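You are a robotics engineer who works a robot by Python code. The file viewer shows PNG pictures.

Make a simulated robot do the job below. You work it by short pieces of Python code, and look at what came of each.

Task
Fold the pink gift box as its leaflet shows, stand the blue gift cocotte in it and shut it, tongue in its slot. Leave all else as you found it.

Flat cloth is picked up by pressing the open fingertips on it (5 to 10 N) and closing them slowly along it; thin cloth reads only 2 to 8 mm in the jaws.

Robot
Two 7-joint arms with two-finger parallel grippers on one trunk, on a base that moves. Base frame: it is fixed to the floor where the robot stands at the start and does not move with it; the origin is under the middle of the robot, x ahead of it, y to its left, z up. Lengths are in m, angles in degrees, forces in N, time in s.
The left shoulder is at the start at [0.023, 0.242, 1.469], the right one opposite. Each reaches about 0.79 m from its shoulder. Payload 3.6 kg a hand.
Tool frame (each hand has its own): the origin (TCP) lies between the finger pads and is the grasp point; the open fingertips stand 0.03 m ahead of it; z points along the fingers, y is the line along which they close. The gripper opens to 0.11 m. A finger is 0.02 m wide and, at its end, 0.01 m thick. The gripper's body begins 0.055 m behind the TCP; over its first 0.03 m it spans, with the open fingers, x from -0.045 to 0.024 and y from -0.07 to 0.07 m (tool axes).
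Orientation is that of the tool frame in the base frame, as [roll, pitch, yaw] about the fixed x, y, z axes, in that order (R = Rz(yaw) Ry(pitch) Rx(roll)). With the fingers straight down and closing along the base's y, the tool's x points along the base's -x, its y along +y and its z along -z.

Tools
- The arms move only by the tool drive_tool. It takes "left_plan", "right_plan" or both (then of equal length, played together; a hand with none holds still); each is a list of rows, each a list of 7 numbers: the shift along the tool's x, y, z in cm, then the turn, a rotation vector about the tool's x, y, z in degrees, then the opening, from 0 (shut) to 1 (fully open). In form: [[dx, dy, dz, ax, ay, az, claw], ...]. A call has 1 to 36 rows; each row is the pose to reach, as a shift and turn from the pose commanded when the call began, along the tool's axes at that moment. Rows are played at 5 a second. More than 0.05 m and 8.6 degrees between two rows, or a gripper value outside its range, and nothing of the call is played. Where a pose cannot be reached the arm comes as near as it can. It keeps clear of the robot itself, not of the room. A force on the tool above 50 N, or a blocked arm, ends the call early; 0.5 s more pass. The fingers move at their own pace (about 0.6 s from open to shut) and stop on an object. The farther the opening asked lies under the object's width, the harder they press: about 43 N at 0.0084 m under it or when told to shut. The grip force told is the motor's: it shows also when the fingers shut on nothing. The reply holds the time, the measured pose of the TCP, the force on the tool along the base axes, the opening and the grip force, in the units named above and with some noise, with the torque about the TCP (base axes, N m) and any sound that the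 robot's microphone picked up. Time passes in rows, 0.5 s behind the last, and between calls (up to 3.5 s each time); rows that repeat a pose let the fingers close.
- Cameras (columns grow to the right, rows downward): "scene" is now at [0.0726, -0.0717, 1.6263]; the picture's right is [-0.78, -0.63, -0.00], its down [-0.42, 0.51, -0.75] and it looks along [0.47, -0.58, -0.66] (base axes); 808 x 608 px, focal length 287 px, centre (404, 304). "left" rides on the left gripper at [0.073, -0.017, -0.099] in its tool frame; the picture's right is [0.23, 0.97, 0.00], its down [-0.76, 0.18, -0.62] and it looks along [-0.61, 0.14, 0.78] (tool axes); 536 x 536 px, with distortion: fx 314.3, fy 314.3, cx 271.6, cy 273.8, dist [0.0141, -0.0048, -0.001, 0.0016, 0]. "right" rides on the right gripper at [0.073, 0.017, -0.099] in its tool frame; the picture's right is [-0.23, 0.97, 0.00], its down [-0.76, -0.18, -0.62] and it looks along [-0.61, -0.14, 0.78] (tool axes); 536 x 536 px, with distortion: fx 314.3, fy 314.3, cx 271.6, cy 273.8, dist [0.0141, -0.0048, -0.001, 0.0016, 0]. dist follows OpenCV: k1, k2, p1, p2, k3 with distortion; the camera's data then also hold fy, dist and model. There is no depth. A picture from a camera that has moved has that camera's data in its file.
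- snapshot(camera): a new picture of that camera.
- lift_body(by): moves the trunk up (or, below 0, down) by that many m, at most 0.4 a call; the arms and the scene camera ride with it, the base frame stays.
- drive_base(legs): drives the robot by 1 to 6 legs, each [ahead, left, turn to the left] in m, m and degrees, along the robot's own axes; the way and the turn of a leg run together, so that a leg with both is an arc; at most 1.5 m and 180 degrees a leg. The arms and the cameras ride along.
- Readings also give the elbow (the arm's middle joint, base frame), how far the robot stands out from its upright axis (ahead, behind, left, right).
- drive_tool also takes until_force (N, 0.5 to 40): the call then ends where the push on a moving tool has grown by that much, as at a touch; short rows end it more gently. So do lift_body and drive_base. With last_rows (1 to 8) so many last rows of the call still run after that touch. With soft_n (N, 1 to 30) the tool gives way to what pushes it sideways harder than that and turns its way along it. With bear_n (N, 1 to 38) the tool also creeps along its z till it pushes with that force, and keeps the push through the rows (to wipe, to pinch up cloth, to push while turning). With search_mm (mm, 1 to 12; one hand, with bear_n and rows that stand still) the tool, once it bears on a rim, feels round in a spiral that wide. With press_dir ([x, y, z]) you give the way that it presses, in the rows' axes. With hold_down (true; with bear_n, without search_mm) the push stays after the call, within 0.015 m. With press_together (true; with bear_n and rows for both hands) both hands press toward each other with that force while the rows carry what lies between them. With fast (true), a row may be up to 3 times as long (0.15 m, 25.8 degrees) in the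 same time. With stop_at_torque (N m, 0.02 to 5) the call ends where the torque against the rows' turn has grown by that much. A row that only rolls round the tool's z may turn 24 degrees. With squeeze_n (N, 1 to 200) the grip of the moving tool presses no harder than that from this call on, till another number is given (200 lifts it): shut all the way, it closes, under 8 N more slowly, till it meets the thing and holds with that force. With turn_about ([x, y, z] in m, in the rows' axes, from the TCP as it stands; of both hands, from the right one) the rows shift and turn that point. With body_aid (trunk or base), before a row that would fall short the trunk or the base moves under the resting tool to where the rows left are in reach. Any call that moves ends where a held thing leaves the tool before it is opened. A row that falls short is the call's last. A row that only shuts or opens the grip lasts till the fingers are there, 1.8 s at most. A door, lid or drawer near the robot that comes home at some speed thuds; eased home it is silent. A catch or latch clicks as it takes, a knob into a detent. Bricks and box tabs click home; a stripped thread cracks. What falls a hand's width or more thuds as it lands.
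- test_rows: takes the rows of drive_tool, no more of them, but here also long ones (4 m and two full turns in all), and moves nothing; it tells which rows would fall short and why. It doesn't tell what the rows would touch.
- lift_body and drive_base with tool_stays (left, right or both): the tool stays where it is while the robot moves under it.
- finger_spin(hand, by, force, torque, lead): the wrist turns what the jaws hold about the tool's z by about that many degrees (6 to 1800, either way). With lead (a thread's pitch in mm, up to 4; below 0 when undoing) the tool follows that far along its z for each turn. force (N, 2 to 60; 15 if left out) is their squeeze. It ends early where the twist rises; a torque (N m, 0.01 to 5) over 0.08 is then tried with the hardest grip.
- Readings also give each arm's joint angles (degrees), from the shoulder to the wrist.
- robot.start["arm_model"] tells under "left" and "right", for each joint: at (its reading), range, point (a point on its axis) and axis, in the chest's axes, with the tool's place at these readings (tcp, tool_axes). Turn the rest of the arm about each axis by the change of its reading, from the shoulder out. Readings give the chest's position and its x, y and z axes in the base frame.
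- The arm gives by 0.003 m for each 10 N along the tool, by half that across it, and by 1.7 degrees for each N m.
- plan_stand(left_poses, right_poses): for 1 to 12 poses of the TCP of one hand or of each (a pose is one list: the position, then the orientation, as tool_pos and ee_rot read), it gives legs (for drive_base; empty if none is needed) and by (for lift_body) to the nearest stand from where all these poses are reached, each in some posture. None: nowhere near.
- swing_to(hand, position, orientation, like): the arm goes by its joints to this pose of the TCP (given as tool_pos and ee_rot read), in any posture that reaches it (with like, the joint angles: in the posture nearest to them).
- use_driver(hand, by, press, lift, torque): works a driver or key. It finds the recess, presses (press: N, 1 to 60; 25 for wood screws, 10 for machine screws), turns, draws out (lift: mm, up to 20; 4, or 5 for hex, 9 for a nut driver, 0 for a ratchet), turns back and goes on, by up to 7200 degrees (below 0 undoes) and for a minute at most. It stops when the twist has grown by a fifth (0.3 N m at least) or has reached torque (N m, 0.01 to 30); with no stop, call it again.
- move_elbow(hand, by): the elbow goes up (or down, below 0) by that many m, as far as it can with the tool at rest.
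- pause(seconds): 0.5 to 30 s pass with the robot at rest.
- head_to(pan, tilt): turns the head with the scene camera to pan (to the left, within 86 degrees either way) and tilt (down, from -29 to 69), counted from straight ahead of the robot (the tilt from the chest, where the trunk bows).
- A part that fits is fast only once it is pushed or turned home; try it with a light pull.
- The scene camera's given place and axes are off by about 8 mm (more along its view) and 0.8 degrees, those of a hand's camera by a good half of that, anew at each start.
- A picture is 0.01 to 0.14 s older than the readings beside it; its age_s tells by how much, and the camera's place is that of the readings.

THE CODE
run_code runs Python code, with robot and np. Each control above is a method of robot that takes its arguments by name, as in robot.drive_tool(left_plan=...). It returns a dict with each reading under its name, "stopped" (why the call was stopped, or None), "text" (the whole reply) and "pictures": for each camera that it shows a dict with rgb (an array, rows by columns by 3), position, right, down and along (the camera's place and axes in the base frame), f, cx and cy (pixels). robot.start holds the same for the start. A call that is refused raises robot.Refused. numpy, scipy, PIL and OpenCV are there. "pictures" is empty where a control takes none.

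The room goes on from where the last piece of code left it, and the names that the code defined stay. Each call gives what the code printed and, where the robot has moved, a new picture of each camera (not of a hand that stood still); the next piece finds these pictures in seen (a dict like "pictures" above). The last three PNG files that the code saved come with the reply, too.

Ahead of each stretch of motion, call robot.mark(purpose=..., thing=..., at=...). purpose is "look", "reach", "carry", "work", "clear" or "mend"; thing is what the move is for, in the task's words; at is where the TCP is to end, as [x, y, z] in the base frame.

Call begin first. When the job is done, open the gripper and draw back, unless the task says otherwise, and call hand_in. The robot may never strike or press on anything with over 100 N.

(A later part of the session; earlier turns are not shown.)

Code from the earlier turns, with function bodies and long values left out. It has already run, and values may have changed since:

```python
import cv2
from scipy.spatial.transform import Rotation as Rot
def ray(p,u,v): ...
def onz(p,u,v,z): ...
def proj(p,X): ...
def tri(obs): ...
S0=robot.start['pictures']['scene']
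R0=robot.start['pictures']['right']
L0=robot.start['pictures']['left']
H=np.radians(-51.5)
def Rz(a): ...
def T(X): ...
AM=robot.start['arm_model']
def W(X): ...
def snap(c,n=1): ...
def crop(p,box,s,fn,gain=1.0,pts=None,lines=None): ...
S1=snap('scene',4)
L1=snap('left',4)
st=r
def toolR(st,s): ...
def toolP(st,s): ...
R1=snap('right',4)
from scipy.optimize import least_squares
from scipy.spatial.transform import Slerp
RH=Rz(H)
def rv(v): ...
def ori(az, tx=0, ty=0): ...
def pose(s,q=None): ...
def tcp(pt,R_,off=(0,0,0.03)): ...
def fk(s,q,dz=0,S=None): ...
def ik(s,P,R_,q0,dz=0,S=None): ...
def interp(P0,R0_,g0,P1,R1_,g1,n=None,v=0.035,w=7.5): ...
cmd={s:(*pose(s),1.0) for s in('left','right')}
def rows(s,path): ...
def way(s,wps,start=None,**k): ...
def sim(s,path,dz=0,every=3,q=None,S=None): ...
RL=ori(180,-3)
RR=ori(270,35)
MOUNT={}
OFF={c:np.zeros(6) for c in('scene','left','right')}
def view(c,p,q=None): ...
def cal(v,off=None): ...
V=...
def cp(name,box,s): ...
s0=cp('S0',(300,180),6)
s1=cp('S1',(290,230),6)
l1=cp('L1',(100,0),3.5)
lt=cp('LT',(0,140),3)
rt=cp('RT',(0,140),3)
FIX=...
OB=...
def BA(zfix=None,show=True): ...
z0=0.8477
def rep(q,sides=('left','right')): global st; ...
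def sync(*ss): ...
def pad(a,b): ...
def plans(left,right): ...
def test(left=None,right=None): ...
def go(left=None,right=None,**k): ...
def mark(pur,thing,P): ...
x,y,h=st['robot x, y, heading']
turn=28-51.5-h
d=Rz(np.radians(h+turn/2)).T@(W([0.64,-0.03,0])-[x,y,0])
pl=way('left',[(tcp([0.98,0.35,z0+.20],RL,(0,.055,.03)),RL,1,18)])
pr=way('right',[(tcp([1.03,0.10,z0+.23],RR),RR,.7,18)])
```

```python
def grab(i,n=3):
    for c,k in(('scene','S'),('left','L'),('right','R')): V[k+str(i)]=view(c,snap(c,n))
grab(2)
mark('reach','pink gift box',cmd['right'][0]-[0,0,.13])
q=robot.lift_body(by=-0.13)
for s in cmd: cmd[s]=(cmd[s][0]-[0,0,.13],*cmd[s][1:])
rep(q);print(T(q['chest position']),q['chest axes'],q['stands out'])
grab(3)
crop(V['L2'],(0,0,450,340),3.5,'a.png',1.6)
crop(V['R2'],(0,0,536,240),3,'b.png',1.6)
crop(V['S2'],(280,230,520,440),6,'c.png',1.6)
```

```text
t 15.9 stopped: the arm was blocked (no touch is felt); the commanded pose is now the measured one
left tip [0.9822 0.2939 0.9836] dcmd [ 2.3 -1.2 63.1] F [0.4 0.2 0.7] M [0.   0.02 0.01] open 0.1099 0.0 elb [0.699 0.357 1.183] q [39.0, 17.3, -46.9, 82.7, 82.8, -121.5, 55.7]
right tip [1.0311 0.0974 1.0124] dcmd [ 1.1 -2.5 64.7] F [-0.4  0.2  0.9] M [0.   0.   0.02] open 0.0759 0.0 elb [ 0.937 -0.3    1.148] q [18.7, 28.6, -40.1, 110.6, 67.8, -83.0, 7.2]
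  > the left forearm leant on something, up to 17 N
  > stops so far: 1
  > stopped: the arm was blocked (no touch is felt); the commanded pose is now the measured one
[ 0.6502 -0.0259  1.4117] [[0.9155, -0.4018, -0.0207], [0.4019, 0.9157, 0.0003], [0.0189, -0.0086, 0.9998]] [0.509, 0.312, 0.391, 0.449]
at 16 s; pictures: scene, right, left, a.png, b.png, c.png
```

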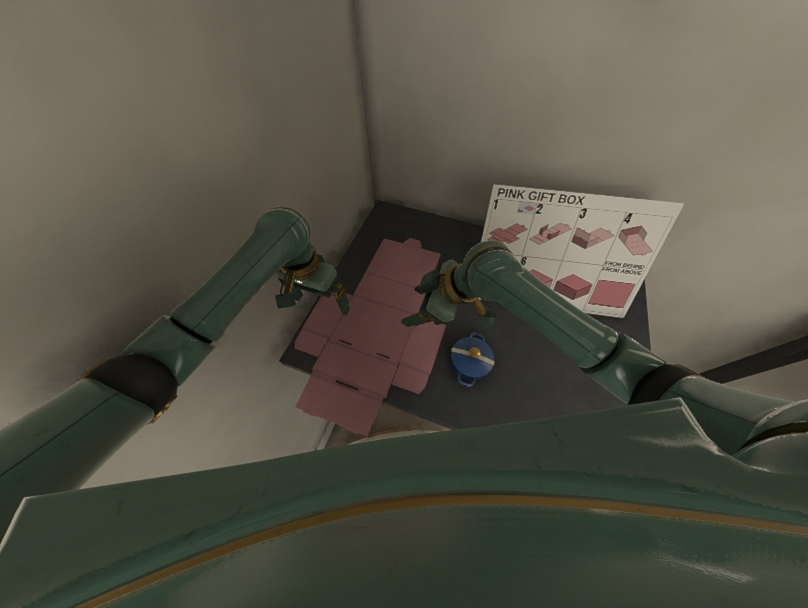

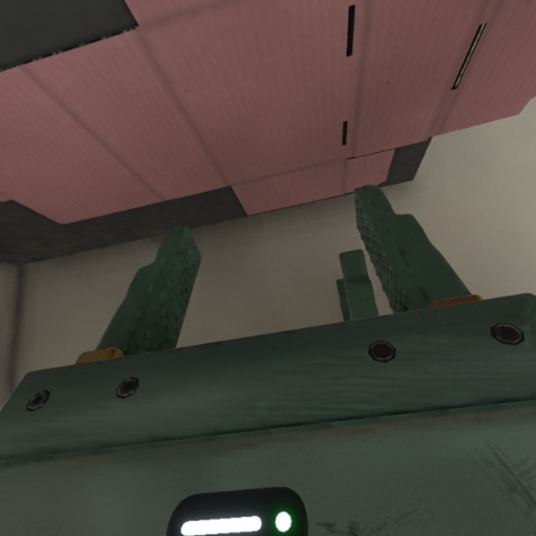

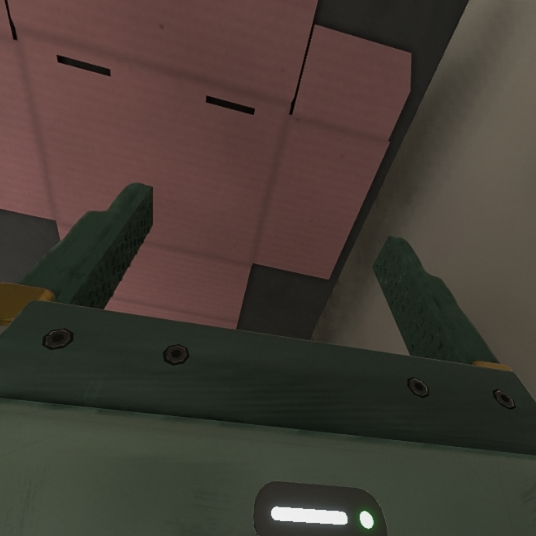

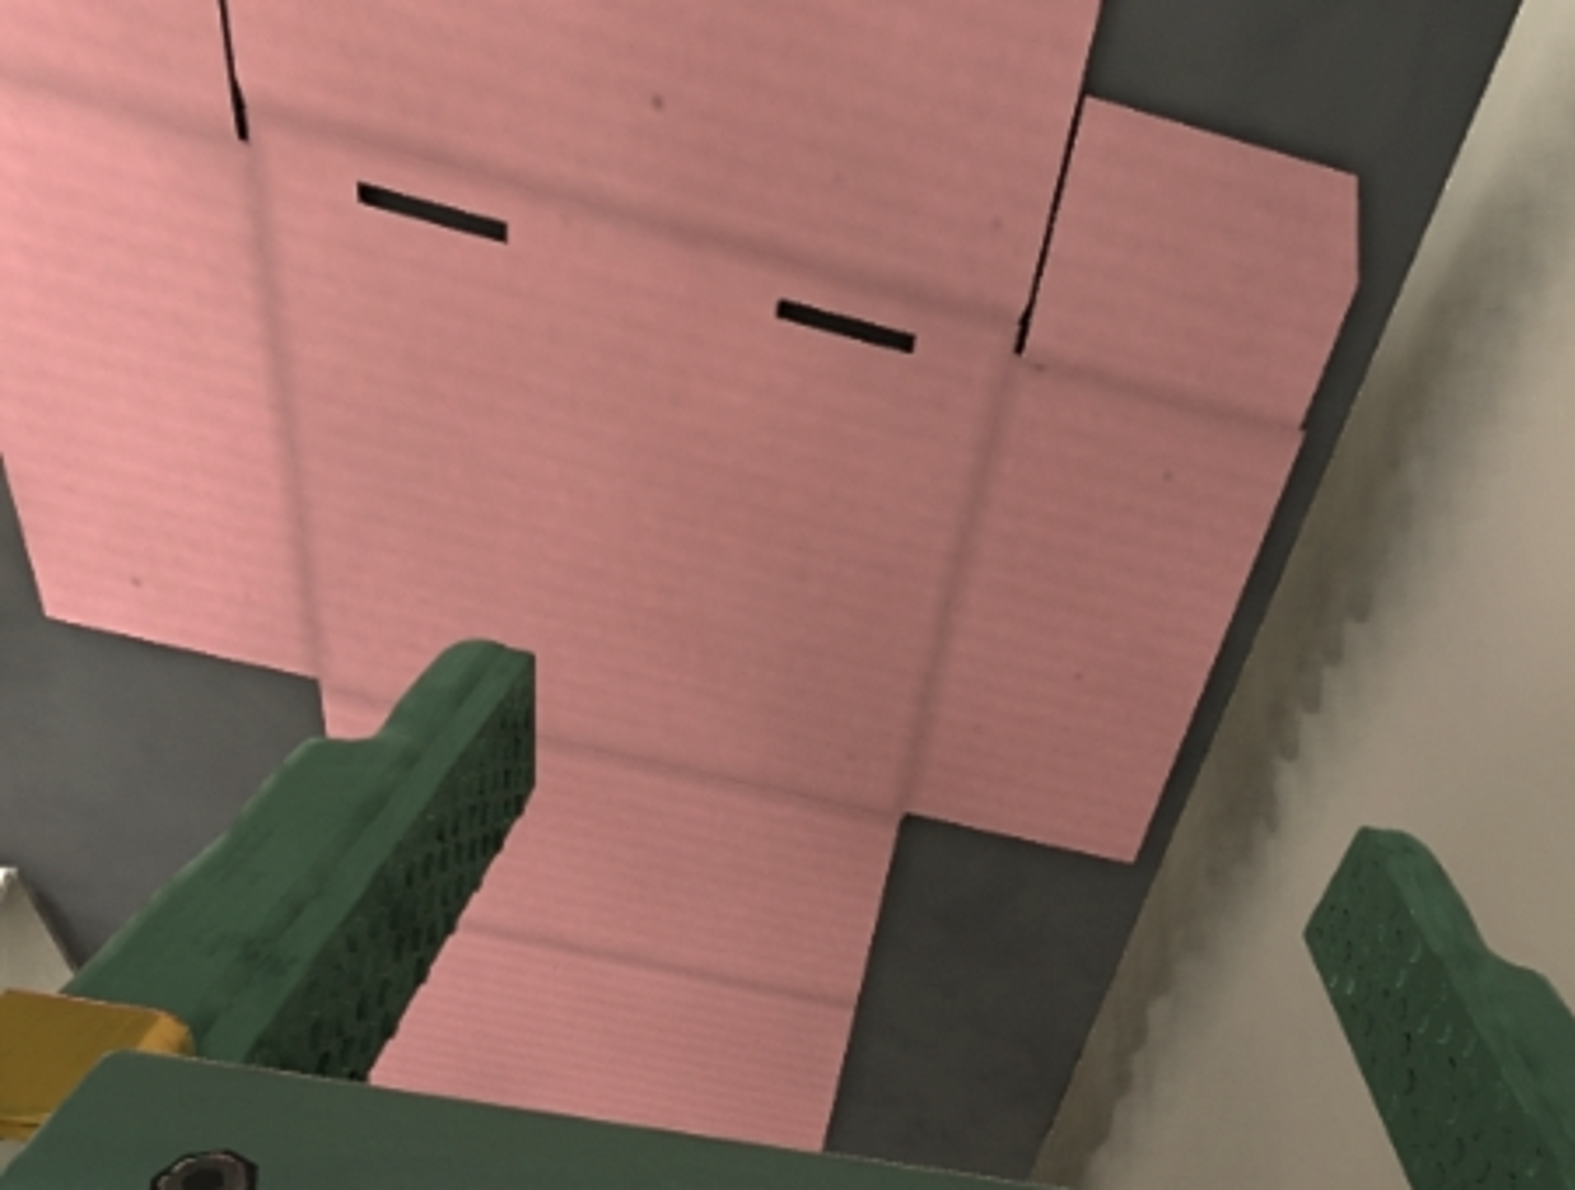

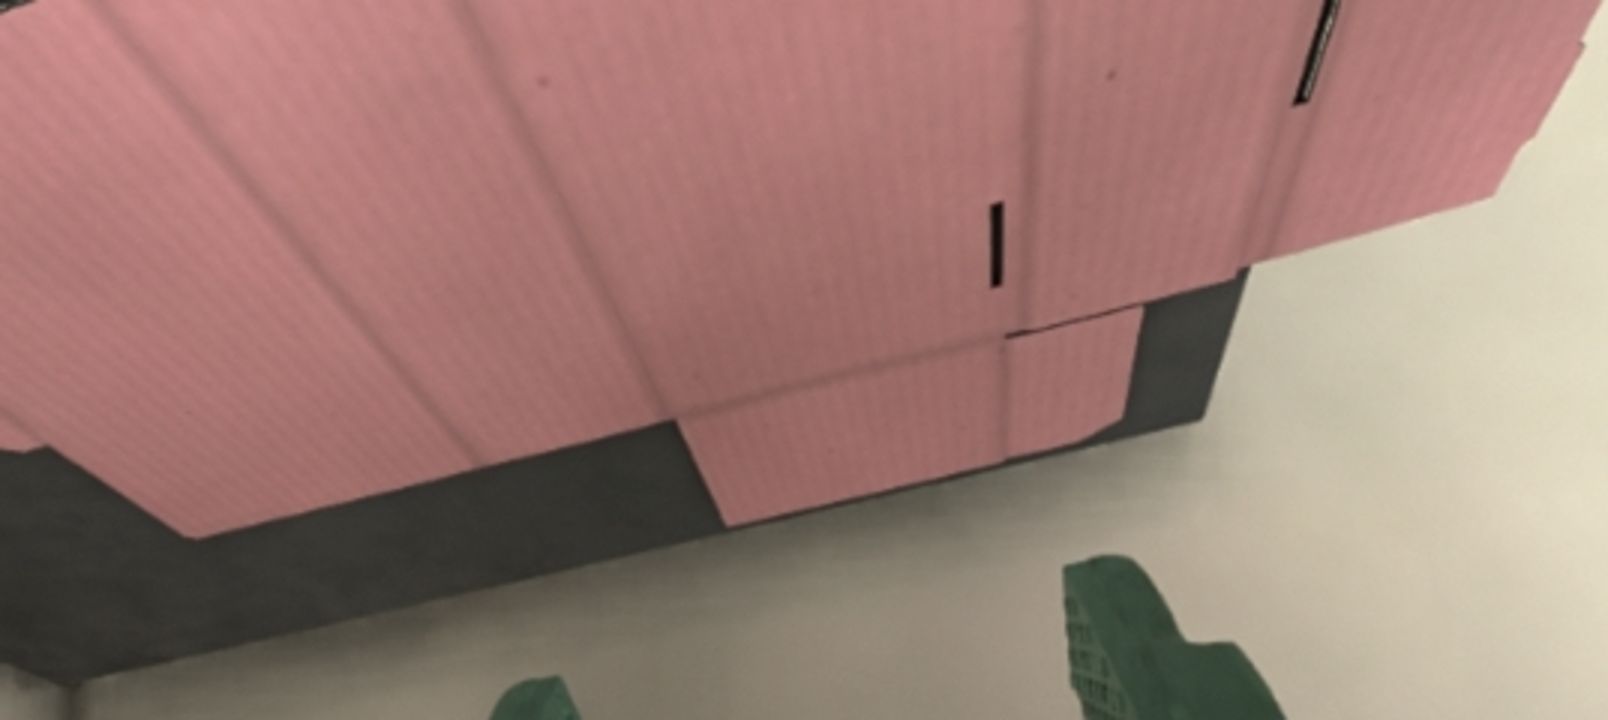

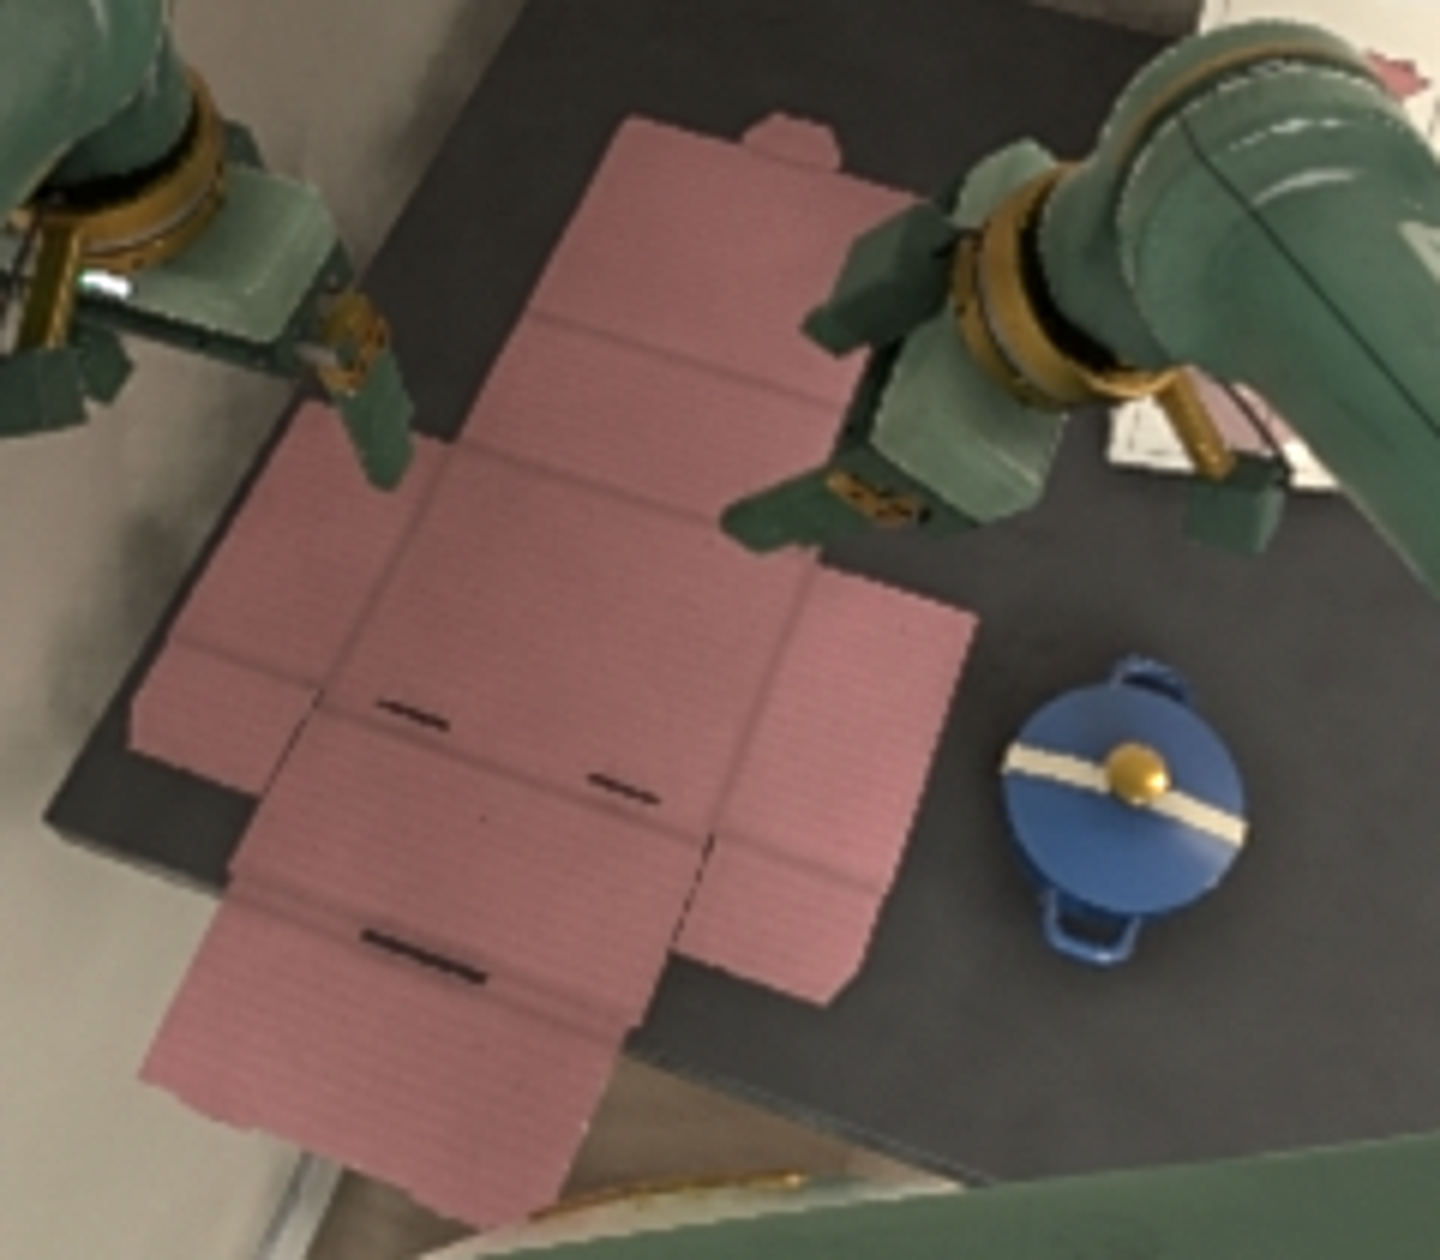

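```python
sync()
def base_to(X,Y,hd,**k):
    x,y,h=st['robot x, y, heading'];turn=hd-51.5-h
    d=Rz(np.radians(h+turn/2)).T@(W([X,Y,0])-[x,y,0])
    rep(robot.drive_base(legs=[[float(d[0]),float(d[1]),float(turn)]],**k));sync()
    print(T([*st['robot x, y, heading'][:2],0]),st['robot x, y, heading'][2]+51.5)
mark('mend','left arm clear of the wall',cmd['left'][0]+[0,-.08,0])
base_to(0.66,-0.135,31)
crop(V['L3'],(0,0,450,340),3.5,'a.png',1.6)
crop(V['R3'],(0,0,536,240),3,'b.png',1.6)
crop(V['R3'],(0,0,160,100),9,'c.png',1.8)
```

```text
t 17.4 stopped: None
left tip [0.9816 0.2085 0.9829] dcmd [ -0.5 -85.3  -0.7] F [-0.1 -0.9  0.7] M [ 0.   -0.01  0.  ] open 0.1099 0.1 elb [0.695 0.253 1.185] q [38.9, 17.3, -46.9, 82.8, 82.7, -121.5, 55.8]
right tip [1.0415 0.0159 1.013 ] dcmd [ 11.3 -81.5   0.6] F [ 0.2  0.2 -0.9] M [-0.04 -0.   -0.01] open 0.0759 0.1 elb [ 0.97  -0.386  1.149] q [18.6, 28.5, -40.2, 110.6, 67.7, -82.9, 7.1]
  > stops so far: 1
[ 0.6631 -0.1384  0.    ] 30.9
at 17 s; pictures: scene, right, left, a.png, b.png, c.png
```

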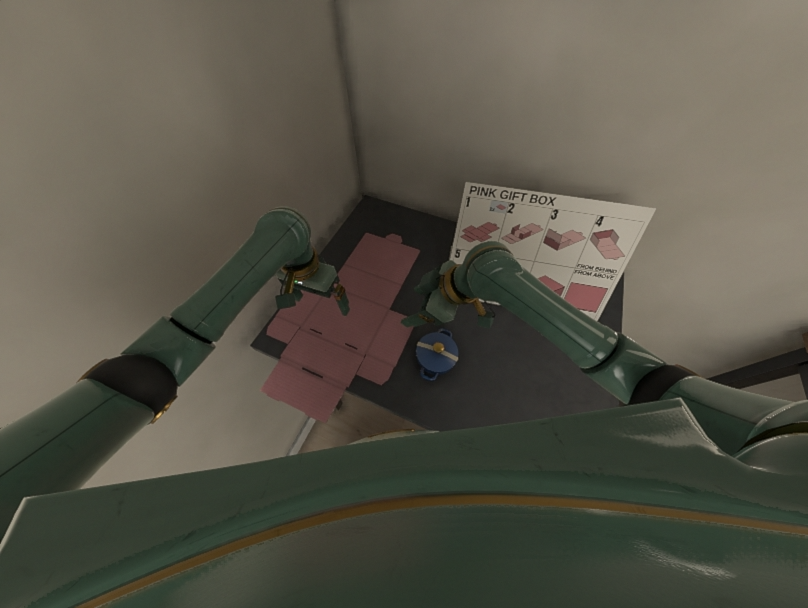

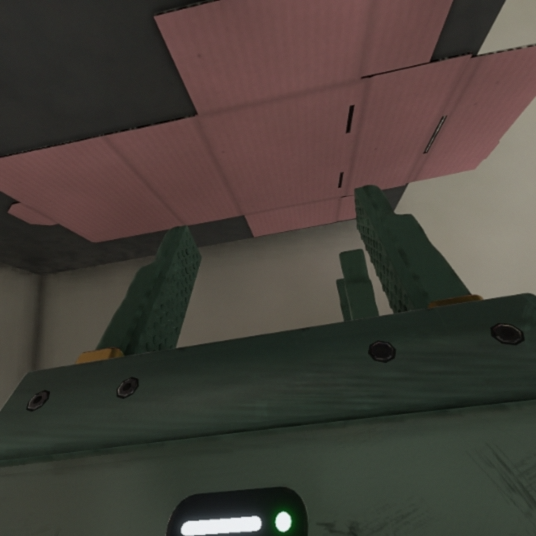

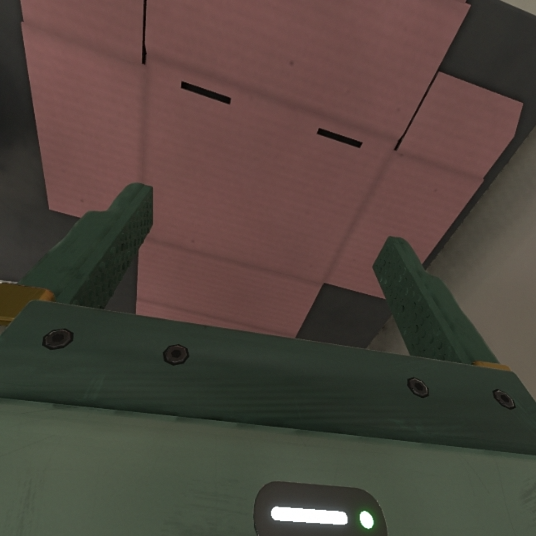

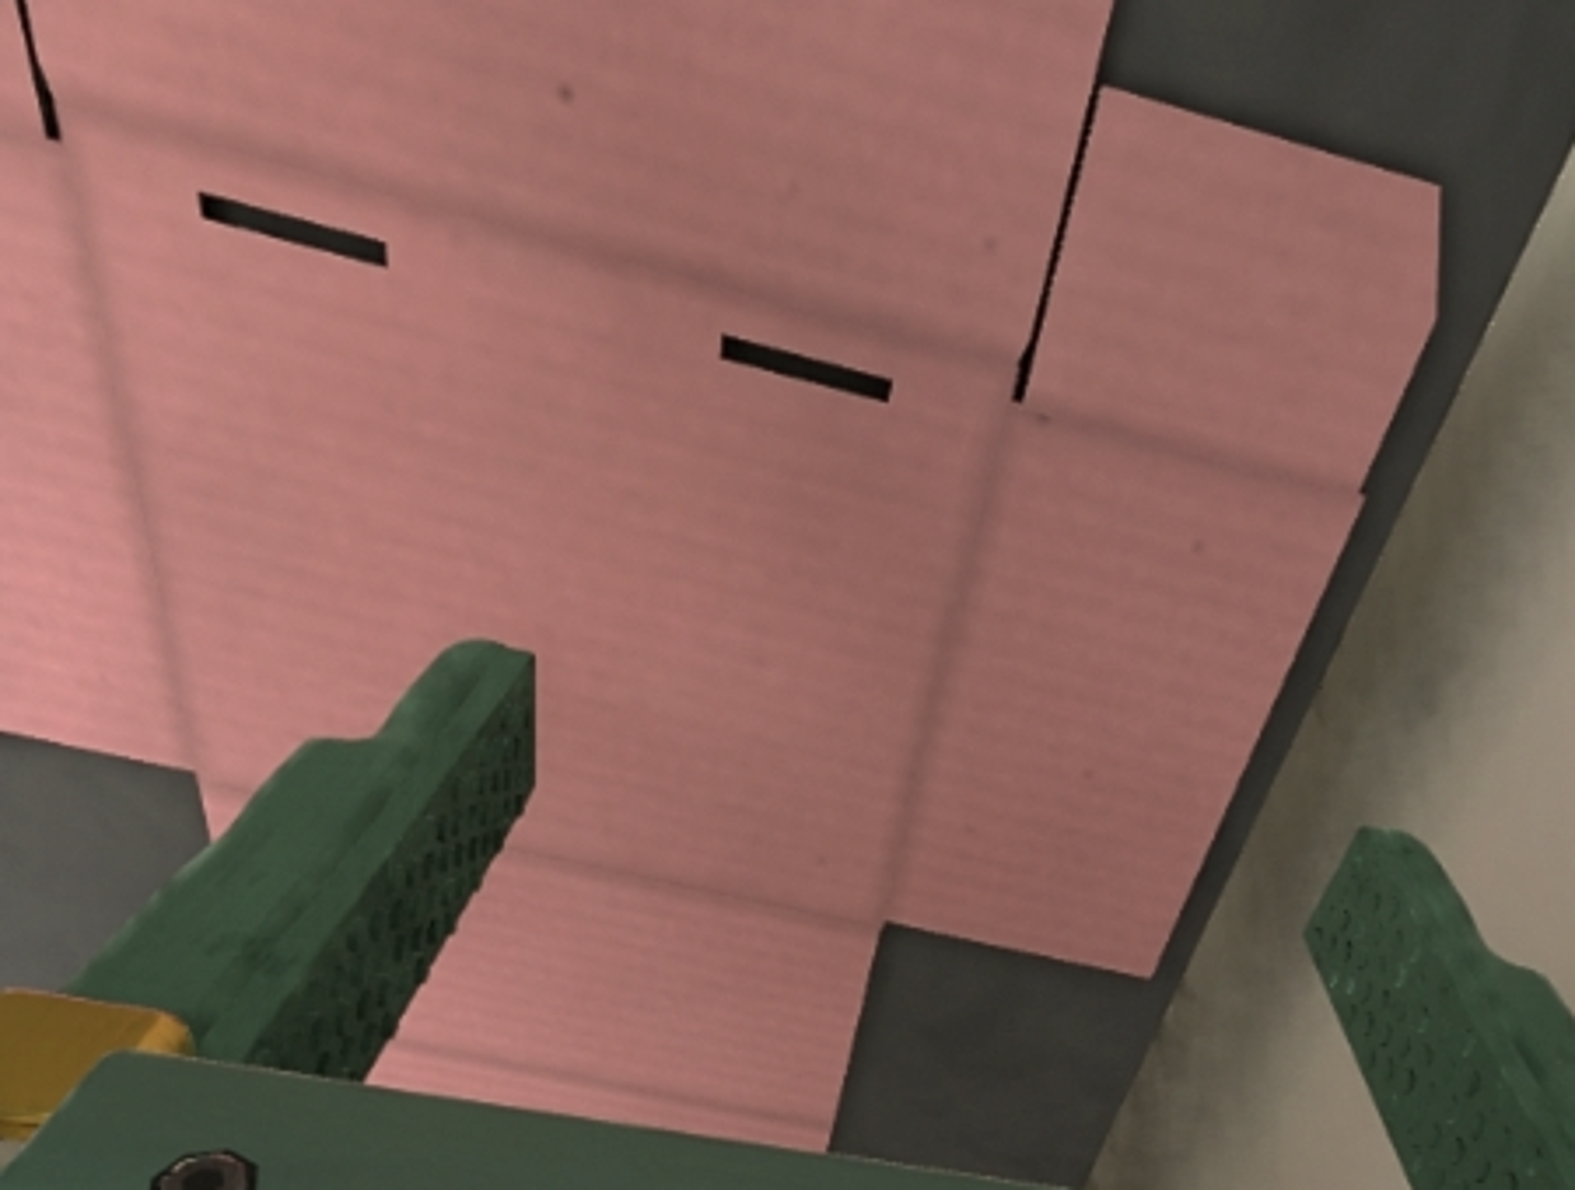

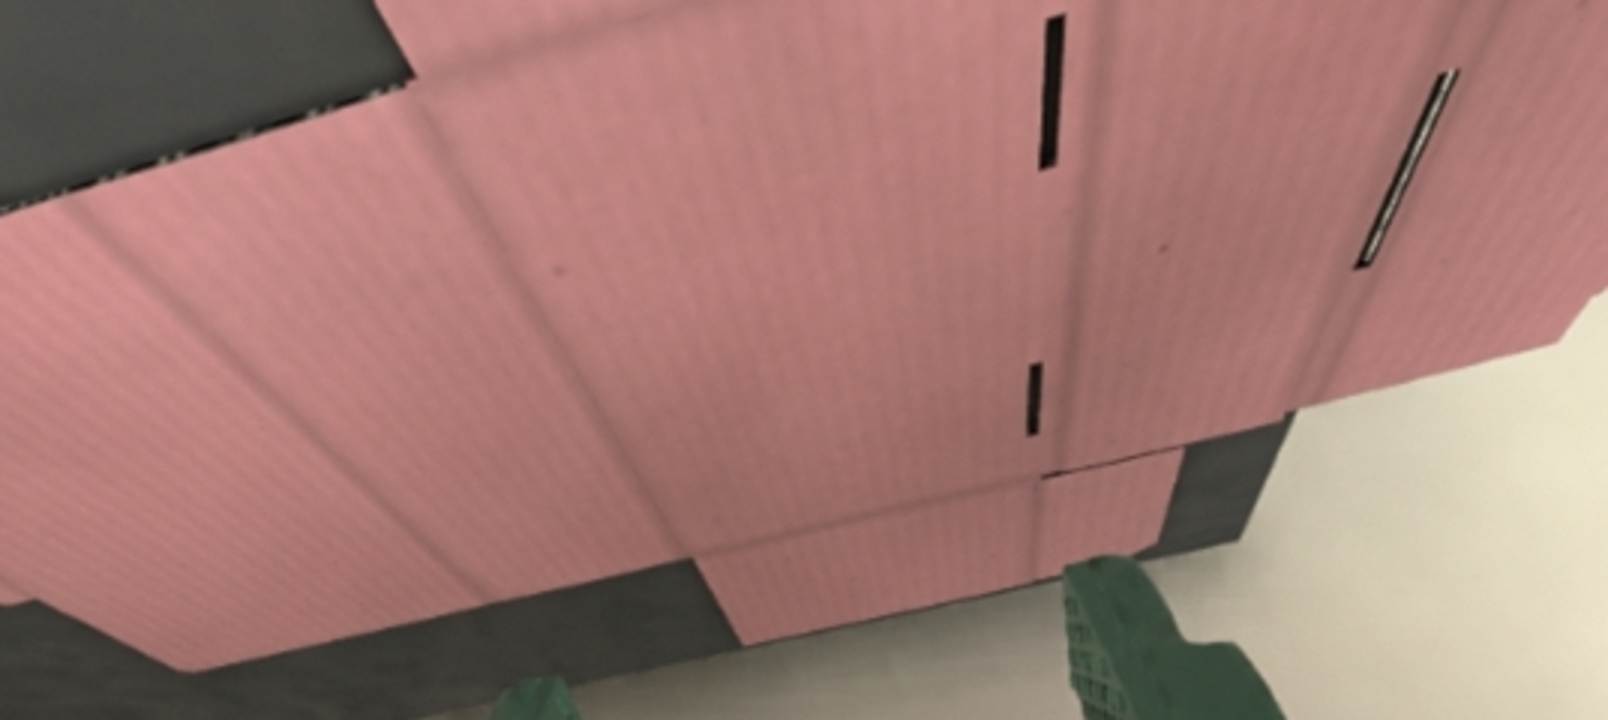

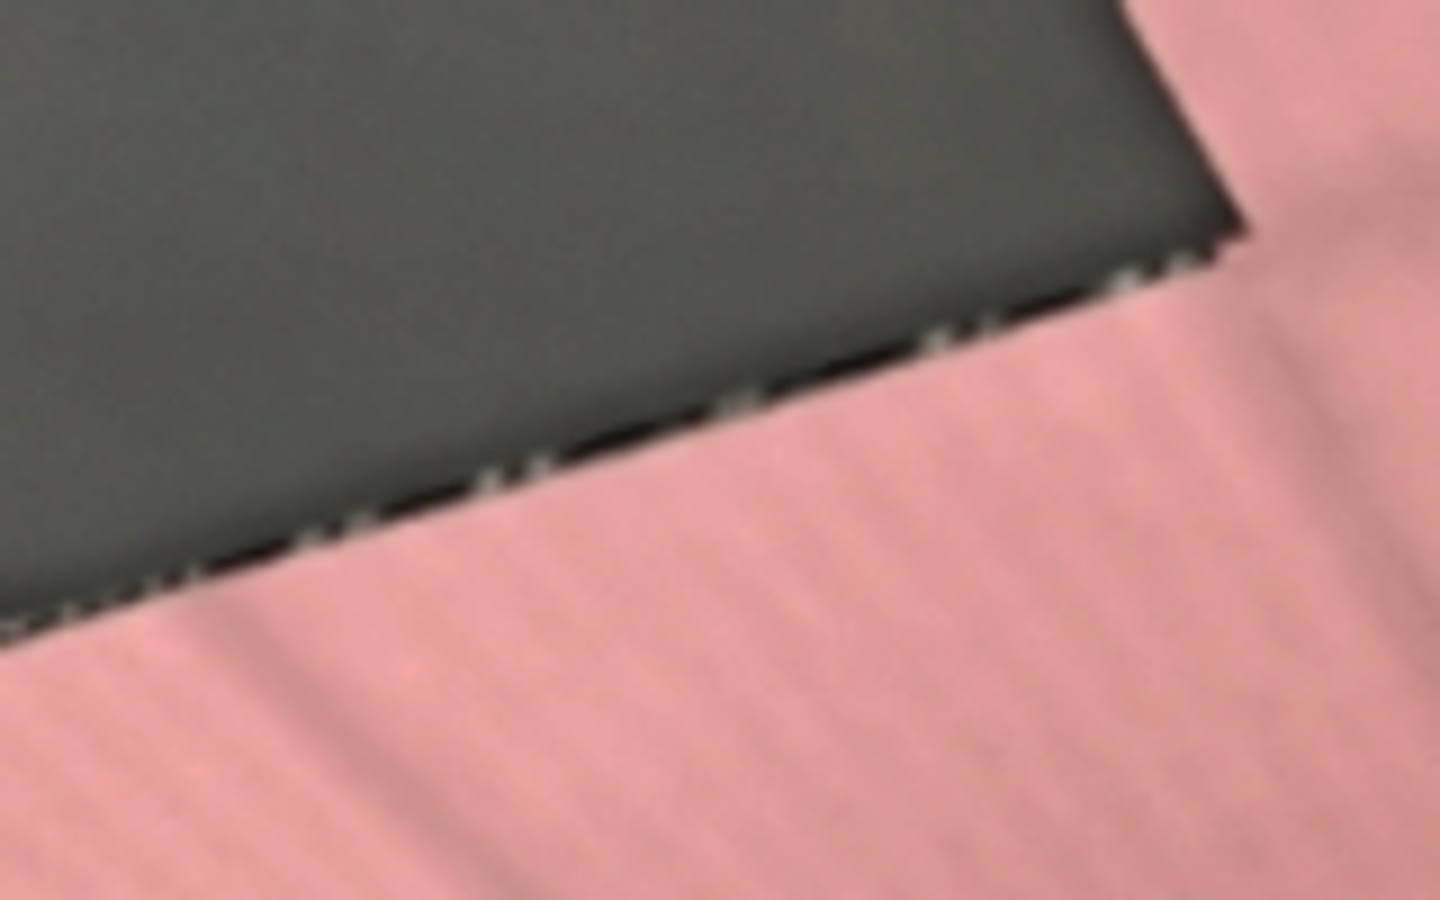

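```python
grab(4)
l2=cp('L2',(0,0),3.5);l3=cp('L3',(0,0),3.5);r2=cp('R2',(0,0),3);r3=cp('R3',(0,0),3);s2=cp('S2',(280,230),6)
add=dict(sLb=[l2(1133,863),l3(1152,979),r2(728,527),r3(745,646),s2(303,398)],bL=[l2(904,812),l3(886,921),r2(676,419),r3(693,557),s2(455,442)],
 sRb=[l2(46,616),s2(979,618)],bR=[l2(320,679),l3(196,771),r3(417,78),s2(820,565)],eL=[l2(1358,176),l3(1441,186),r2(1123,419),r3(1159,542),s2(129,747)],
 aR=[l2(358,191),l3(200,204),r3(1056,16),s2(660,802)],aL=[l2(507,234),l3(386,255),r3(1047,169),s2(587,777)],
 bR_=[l2(778,307),l3(722,345),r2(997,202),r3(1036,364),s2(450,727)],bL_=[l2(914,345),l3(890,391),r2(996,288),r3(1033,435),s2(378,703)],
 slotR=[r3(1450,70),s2(487,978)],slotL=[r2(1300,104),r3(1362,268),s2(361,934)],iL=[r2(1495,196),r3(1558,342),s2(138,1076)],lidL=[r2(192,541),r3(186,674),s2(629,114)])
for k,v in add.items(): OB[k]+=v
OB['eR']=[l1(305,302),s2(826,1005)]
OB.update(sLf=[l2(1304,431),l3(1366,495)],cutL=[l2(1019,354),l3(1018,403),r2(1006,337),r3(1042,479)],cutR=[l1(457,657),l2(243,140),l3(54,139)],eLin=[l2(1087,96),l3(1103,86),r2(1144,304),r3(1184,447),l1(1103,853)],
 sp1=[l1(807,754),l2(657,102),l3(565,93),r2(1111,74),r3(1163,247)],sp2=[l1(403,1041),r2(543,81),r3(560,270)])
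PX=BA(show=False)
for k,v in PX.items(): print(k,v,max(np.abs(proj(V[o[0]],v)[0]-o[1:]).max() for o in OB[k]).round(1))
def TR(*o): 
    X,e=tri([(V[k],u,v) for k,u,v in o]);print(X,[a.tolist() for a in e]);return X
TR(l1(1390,880),r2(1203,419),r3(1239,540),s2(45,817))
crop(V['R4'],(0,0,536,290),3,'a.png',1.8)
crop(V['R4'],(0,120,160,260),9,'b.png',1.8)
```

```text
scene [-1.1913  2.3323  3.2863 -0.7513  0.0417 -0.231 ]
left [-0.6611 -0.9166 -1.2957  0.0233  0.1692  0.1807]
right [ 0.0411  0.7279  0.9294 -0.0199 -0.0118  0.0165]
z 0.8507481425032408 cost 26.970752066770913 328
lidL [1.3364 0.2934 0.8505] 0.4
lidR [1.3336 0.1001 0.8507] 0.2
sLb [1.0999 0.3767 0.8503] 0.8
bL [1.0999 0.294  0.8504] 0.6
sRb [1.0981 0.0174 0.8516] 0.4
bR [1.0991 0.0996 0.8509] 1.5
tR [0.8655 0.0999 0.8506] 0.6
eRin [0.9011 0.0983 0.8509] 0.6
slotR [0.8617 0.1681 0.8509] 0.7
slotL [0.8619 0.2275 0.8505] 0.9
iL [0.7759 0.2881 0.8505] 0.8
sRf [0.9561 0.0184 0.8506] 0.8
eL [0.902  0.3653 0.85  ] 0.7
eR [0.9011 0.03   0.8503] 0.7
aR [0.9604 0.1264 0.8516] 1.0
aL [0.9607 0.1628 0.8514] 1.1
bR_ [0.9609 0.2321 0.8509] 1.1
bL_ [0.9612 0.2685 0.8507] 0.6
sLf [0.957  0.3763 0.8509] 0.3
cutL [0.9569 0.2961 0.8503] 0.8
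cutR [0.9561 0.0991 0.8508] 0.8
eLin [0.902  0.2975 0.8504] 0.8
sp1 [0.9258 0.1987 0.8509] 0.8
sp2 [1.091  0.1521 0.8515] 0.8
[0.8607 0.386  0.8462] [[-0.1, 0.7], [0.0, 0.4], [0.1, -0.6], [0.0, 0.2]]
at 17 s; pictures: a.png, b.png
```

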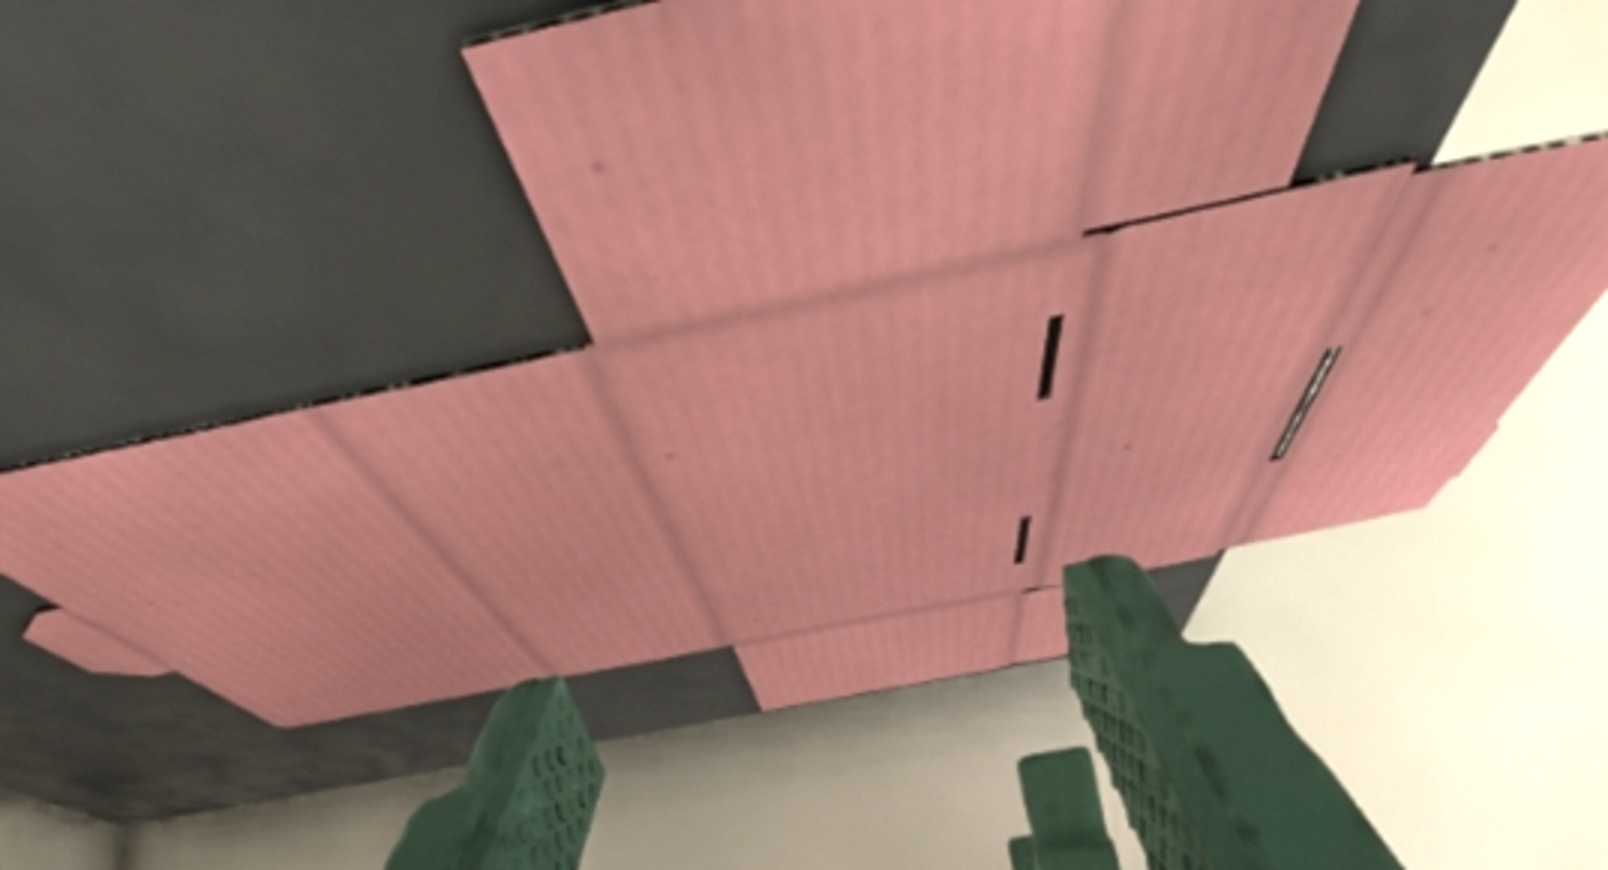

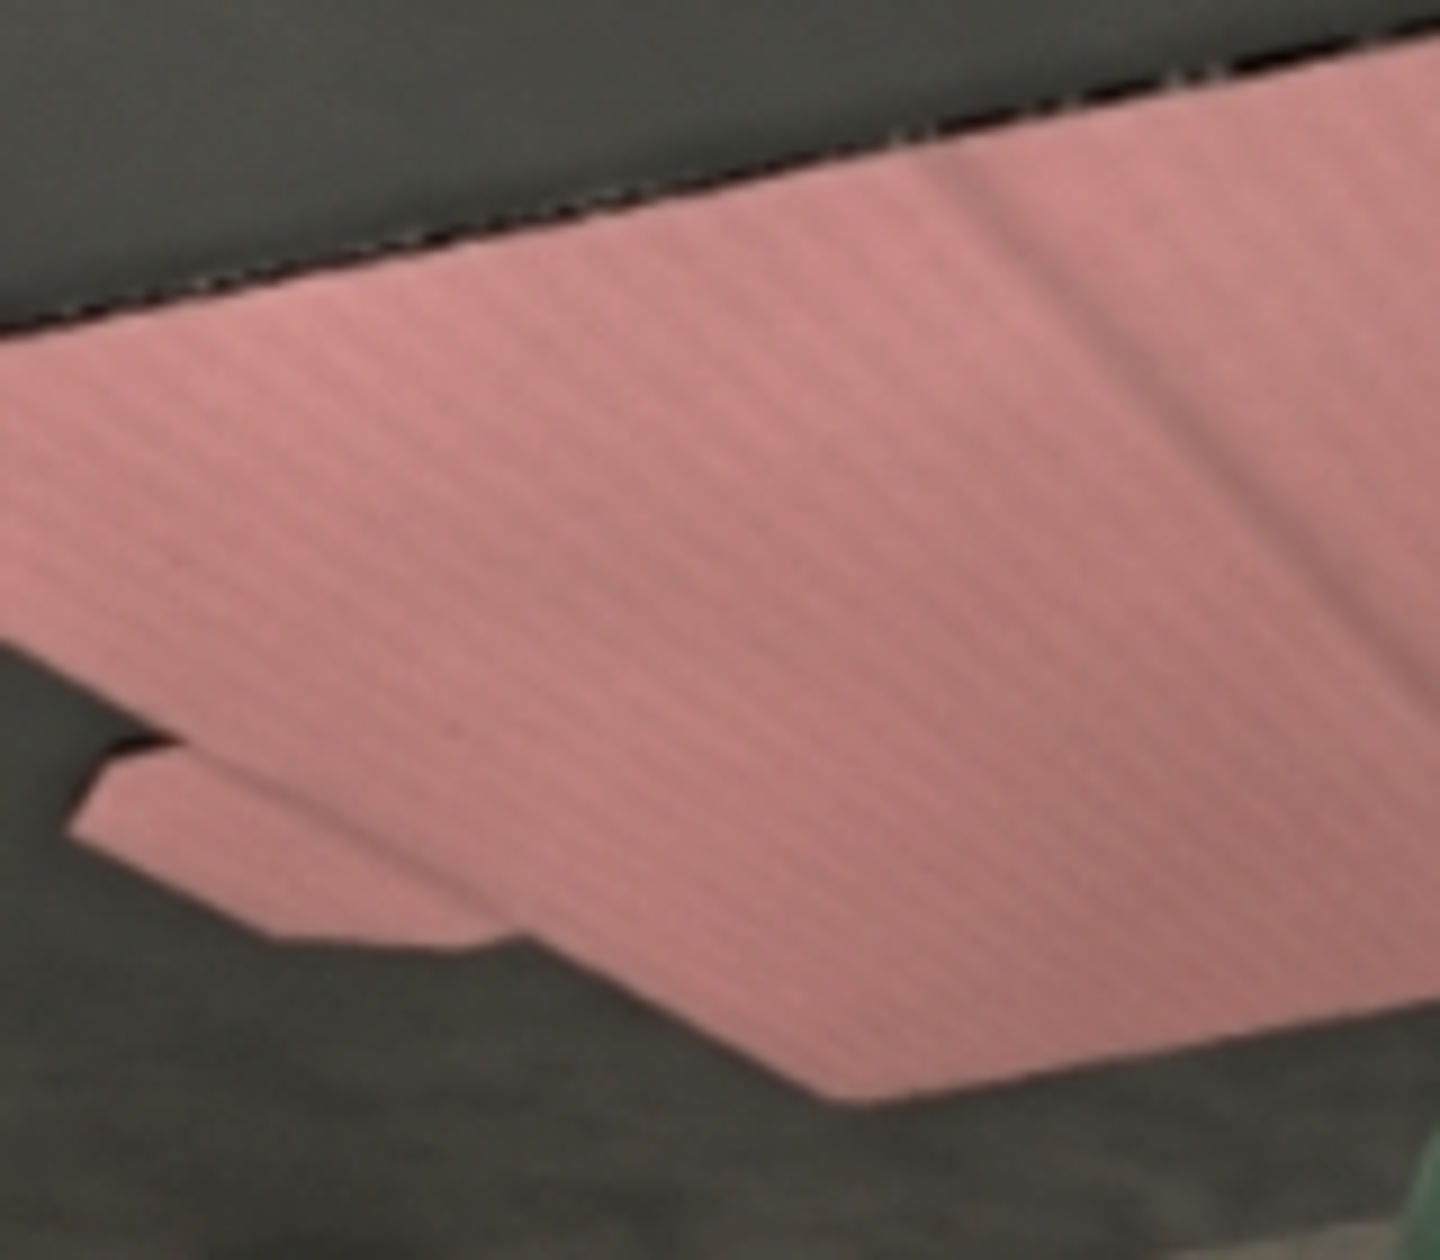

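```python
z0=0.8507
r4=cp('R4',(0,0),3);r4b=cp('R4',(0,120),9)
def OZ(o,z=None): return onz(V[o[0]],o[1],o[2],z0 if z is None else z)
for n,o in dict(crL=l3(950,650),crL2=l3(890,890),crR=l3(130,470),crR2=r4(850,288),crF=l3(700,272),crF2=r4(1075,420),crB=l3(700,887),crB2=r4(660,500),crLid=r4(440,545),crLid2=l2(660,965),earL=l3(1200,455),t1=r4(1370,230),t2=r4(1395,230),
   tg0=r4b(190,745),tg1=r4b(110,765),tg2=r4b(67,830),tg3=r4b(272,938),tg4=r4b(455,952),tg5=r4b(525,935),sRb=r4(462,48)).items(): print(n,OZ(o))
kn=TR(s0(756,607),s1(1146,714),s2(1138,773))
TR(s0(679,636),s1(1011,712),s2(1005,757));TR(s0(833,637),s1(1252,759),s2(1246,831))
mark('reach','pink gift box',cmd['right'][0]-[0,0,.05])
q=robot.lift_body(by=-0.05);rep(q);sync();print(T(q['chest position']))
RR=ori(270,25);RL=ori(190,0);RL=rv([0,0,10])@ori(180,-3)
pr=way('right',[(tcp([1.025,0.15,z0+.03],RR,(.01,0,.03)),RR,.8,6),(tcp([1.025,0.155,z0+.006],RR,(.01,0,.03)),RR,.8,3)])
pl=way('left',[(tcp([0.96,0.35,z0+.04],RL,(0,.055,.03)),RL,1,9)])
if not q['stopped'] and test(pl,pr):
    mark('reach','pink gift box',pr[-1][0]);go(pl,pr)
```

```text
crL [1.0142 0.2943 0.8507]
crL2 [1.0885 0.2936 0.8507]
crR [1.019  0.0999 0.8507]
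crR2 [1.0215 0.1018 0.8507]
crF [0.9487 0.2263 0.8507]
crF2 [0.9467 0.1797 0.8507]
crB [1.1017 0.2396 0.8507]
crB2 [1.101  0.1774 0.8507]
crLid [1.1882 0.178  0.8507]
crLid2 [1.1897 0.2159 0.8507]
earL [0.9576 0.3378 0.8507]
t1 [0.8683 0.1221 0.8507]
t2 [0.8604 0.1242 0.8507]
tg0 [1.3394 0.1717 0.8507]
tg1 [1.3516 0.1725 0.8507]
tg2 [1.3693 0.1838 0.8507]
tg3 [1.3704 0.2169 0.8507]
tg4 [1.3522 0.2291 0.8507]
tg5 [1.3401 0.2282 0.8507]
sRb [1.0977 0.0197 0.8507]
[ 1.0202 -0.0653  0.9132] [[0.1, -0.0], [0.1, -0.1], [-0.2, 0.1]]
[ 1.0192 -0.0127  0.8883] [[-0.3, 0.0], [0.3, 0.2], [0.2, -0.1]]
[ 1.0218 -0.1179  0.8866] [[-0.3, 0.1], [0.3, -0.2], [0.1, 0.2]]
t 18.6 stopped: None
left tip [0.9824 0.207  0.9334] dcmd [  0.8  -1.6 -49.5] F [-0.2  0.7  0.2] M [-0.01 -0.02  0.  ] open 0.1099 0.1 elb [0.702 0.293 1.166] q [47.7, 23.7, -61.9, 84.6, 88.5, -110.6, 58.0]
right tip [1.0438 0.0137 0.9612] dcmd [  2.3  -2.2 -51.8] F [-0.6 -0.   0.2] M [0.01 0.01 0.01] open 0.0759 0.0 elb [ 1.021 -0.402  1.139] q [30.3, 37.6, -56.4, 111.9, 66.7, -70.8, 14.2]
  > stops so far: 1
[ 0.6746 -0.1295  1.3616]
test: every row is in reach
t 20.8 stopped: None
left tip [0.9702 0.2952 0.8928] dcmd [ 0.7 -0.7 -0.7] F [-0.6 -0.6  1.1] M [-0.01 -0.01 -0.01] open 0.1099 0.1 elb [0.684 0.301 1.164] q [45.6, 27.4, -57.1, 71.8, 83.7, -99.8, 43.4]
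right tip [1.024  0.1648 0.8626] dcmd [-0.9  0.8  1.7] F [0.9 1.  0.8] M [-0.    0.03  0.01] open 0.088 0.1 elb [ 0.981 -0.21   1.121] q [39.8, 2.3, -64.5, 64.6, 56.3, -67.9, 12.3]
  > left joints allow a turn about the tool's z of: [210.0, -130.0]
  > right joints allow a turn about the tool's z of: [120.0, -200.0]
  > stops so far: 1
at 21 s; pictures: scene, right, left
```

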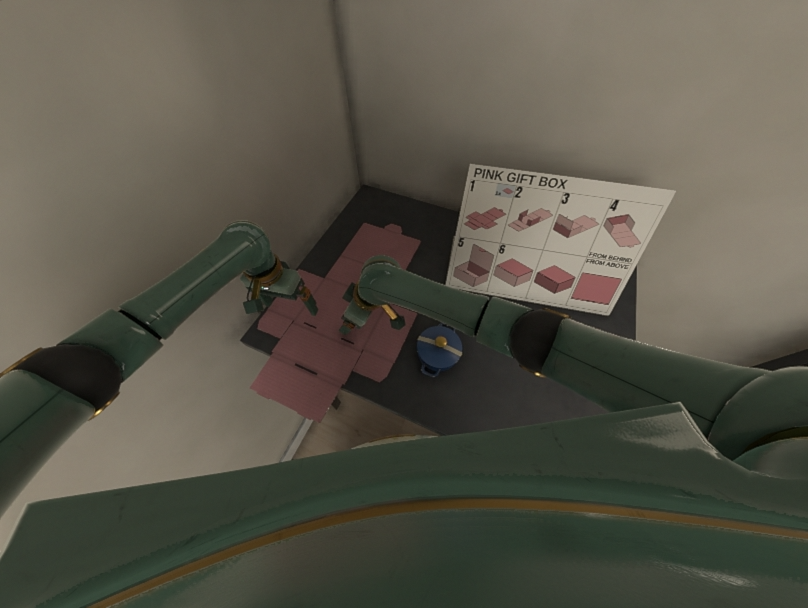

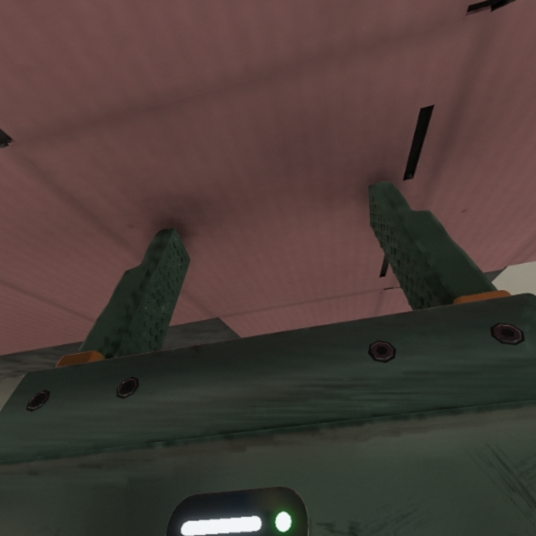

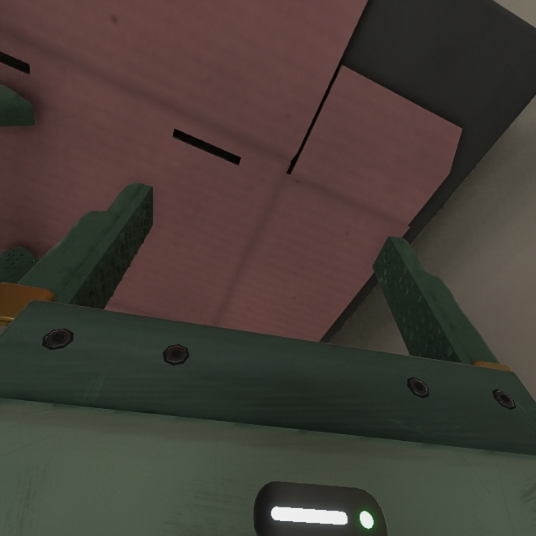

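```python
def pdir(s,d=(0,0,-1)): return [float(a) for a in np.array(d,float)@cmd[s][1]]
P,R_,g=cmd['right']
mark('work','pink gift box',P-[0,0,.008])
go(right=way('right',[(P-[0,0,.014],R_,g,4)]),until_force=6)
P,R_,g=cmd['right'];print('contact',P+R_@[.01,0,.03])
c=np.array([1.025,0.197,0])
pr=[(P,R_,g)]*2+[(c+rv([0,0,10*k])@(P-c)+[0,-.012*k,0],rv([0,0,10*k])@RR,g) for k in np.linspace(0,1,8)[1:]]
mark('work','pink gift box',pr[-1][0])
go(right=pr,bear_n=15,press_dir=pdir('right'),hold_down=True)
```

```text
t 22.0 stopped: stopped in row 4 (right hand): the force on the tool changed by as much as was asked; the commanded pose now lies on the row's line, as far along as the tool got
left tip [0.9699 0.2949 0.8928] dcmd [ 0.4 -0.9 -0.7] F [-0.2  0.5 -1. ] M [0.03 0.01 0.01] open 0.1099 0.1 elb [0.683 0.305 1.165] q [45.6, 27.4, -57.1, 71.9, 83.7, -99.8, 43.4]
right tip [1.0238 0.1641 0.8577] dcmd [-1.2 -0.  10.8] F [0.9 1.  1.8] M [ 0.04 -0.15  0.08] open 0.0881 0.2 elb [ 0.98  -0.209  1.119] q [39.7, 1.9, -64.5, 63.3, 55.9, -66.9, 11.4]
  > right joints allow a turn about the tool's z of: [120.0, -200.0]
  > stops so far: 1
  > stopped in row 4 (right hand): the force on the tool changed by as much as was asked; the commanded pose now lies on the row's line, as far along as the tool got
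contact [1.0238 0.155  0.8535]
t 24.3 stopped: None
left tip [0.9699 0.294  0.893 ] dcmd [ 0.4 -1.8 -0.5] F [-0.2 -0.1  0.8] M [-0.01 -0.01  0.02] open 0.1099 0.2 elb [0.684 0.298 1.161] q [45.6, 27.4, -57.1, 71.9, 83.6, -99.8, 43.4]
right tip [1.0266 0.1576 0.8564] dcmd [-2.8  4.8 -1.6] F [-5.3  3.3 14.7] M [ 0.16  0.17 -0.19] open 0.0878 0.0 elb [ 0.988 -0.215  1.125] q [40.9, 3.8, -64.6, 62.3, 63.8, -65.5, -3.2]
  > right_still pressing with: 15
  > right joints allow a turn about the tool's z of: [170.0, -170.0]
  > stops so far: 1
at 24 s; pictures: scene, right
```

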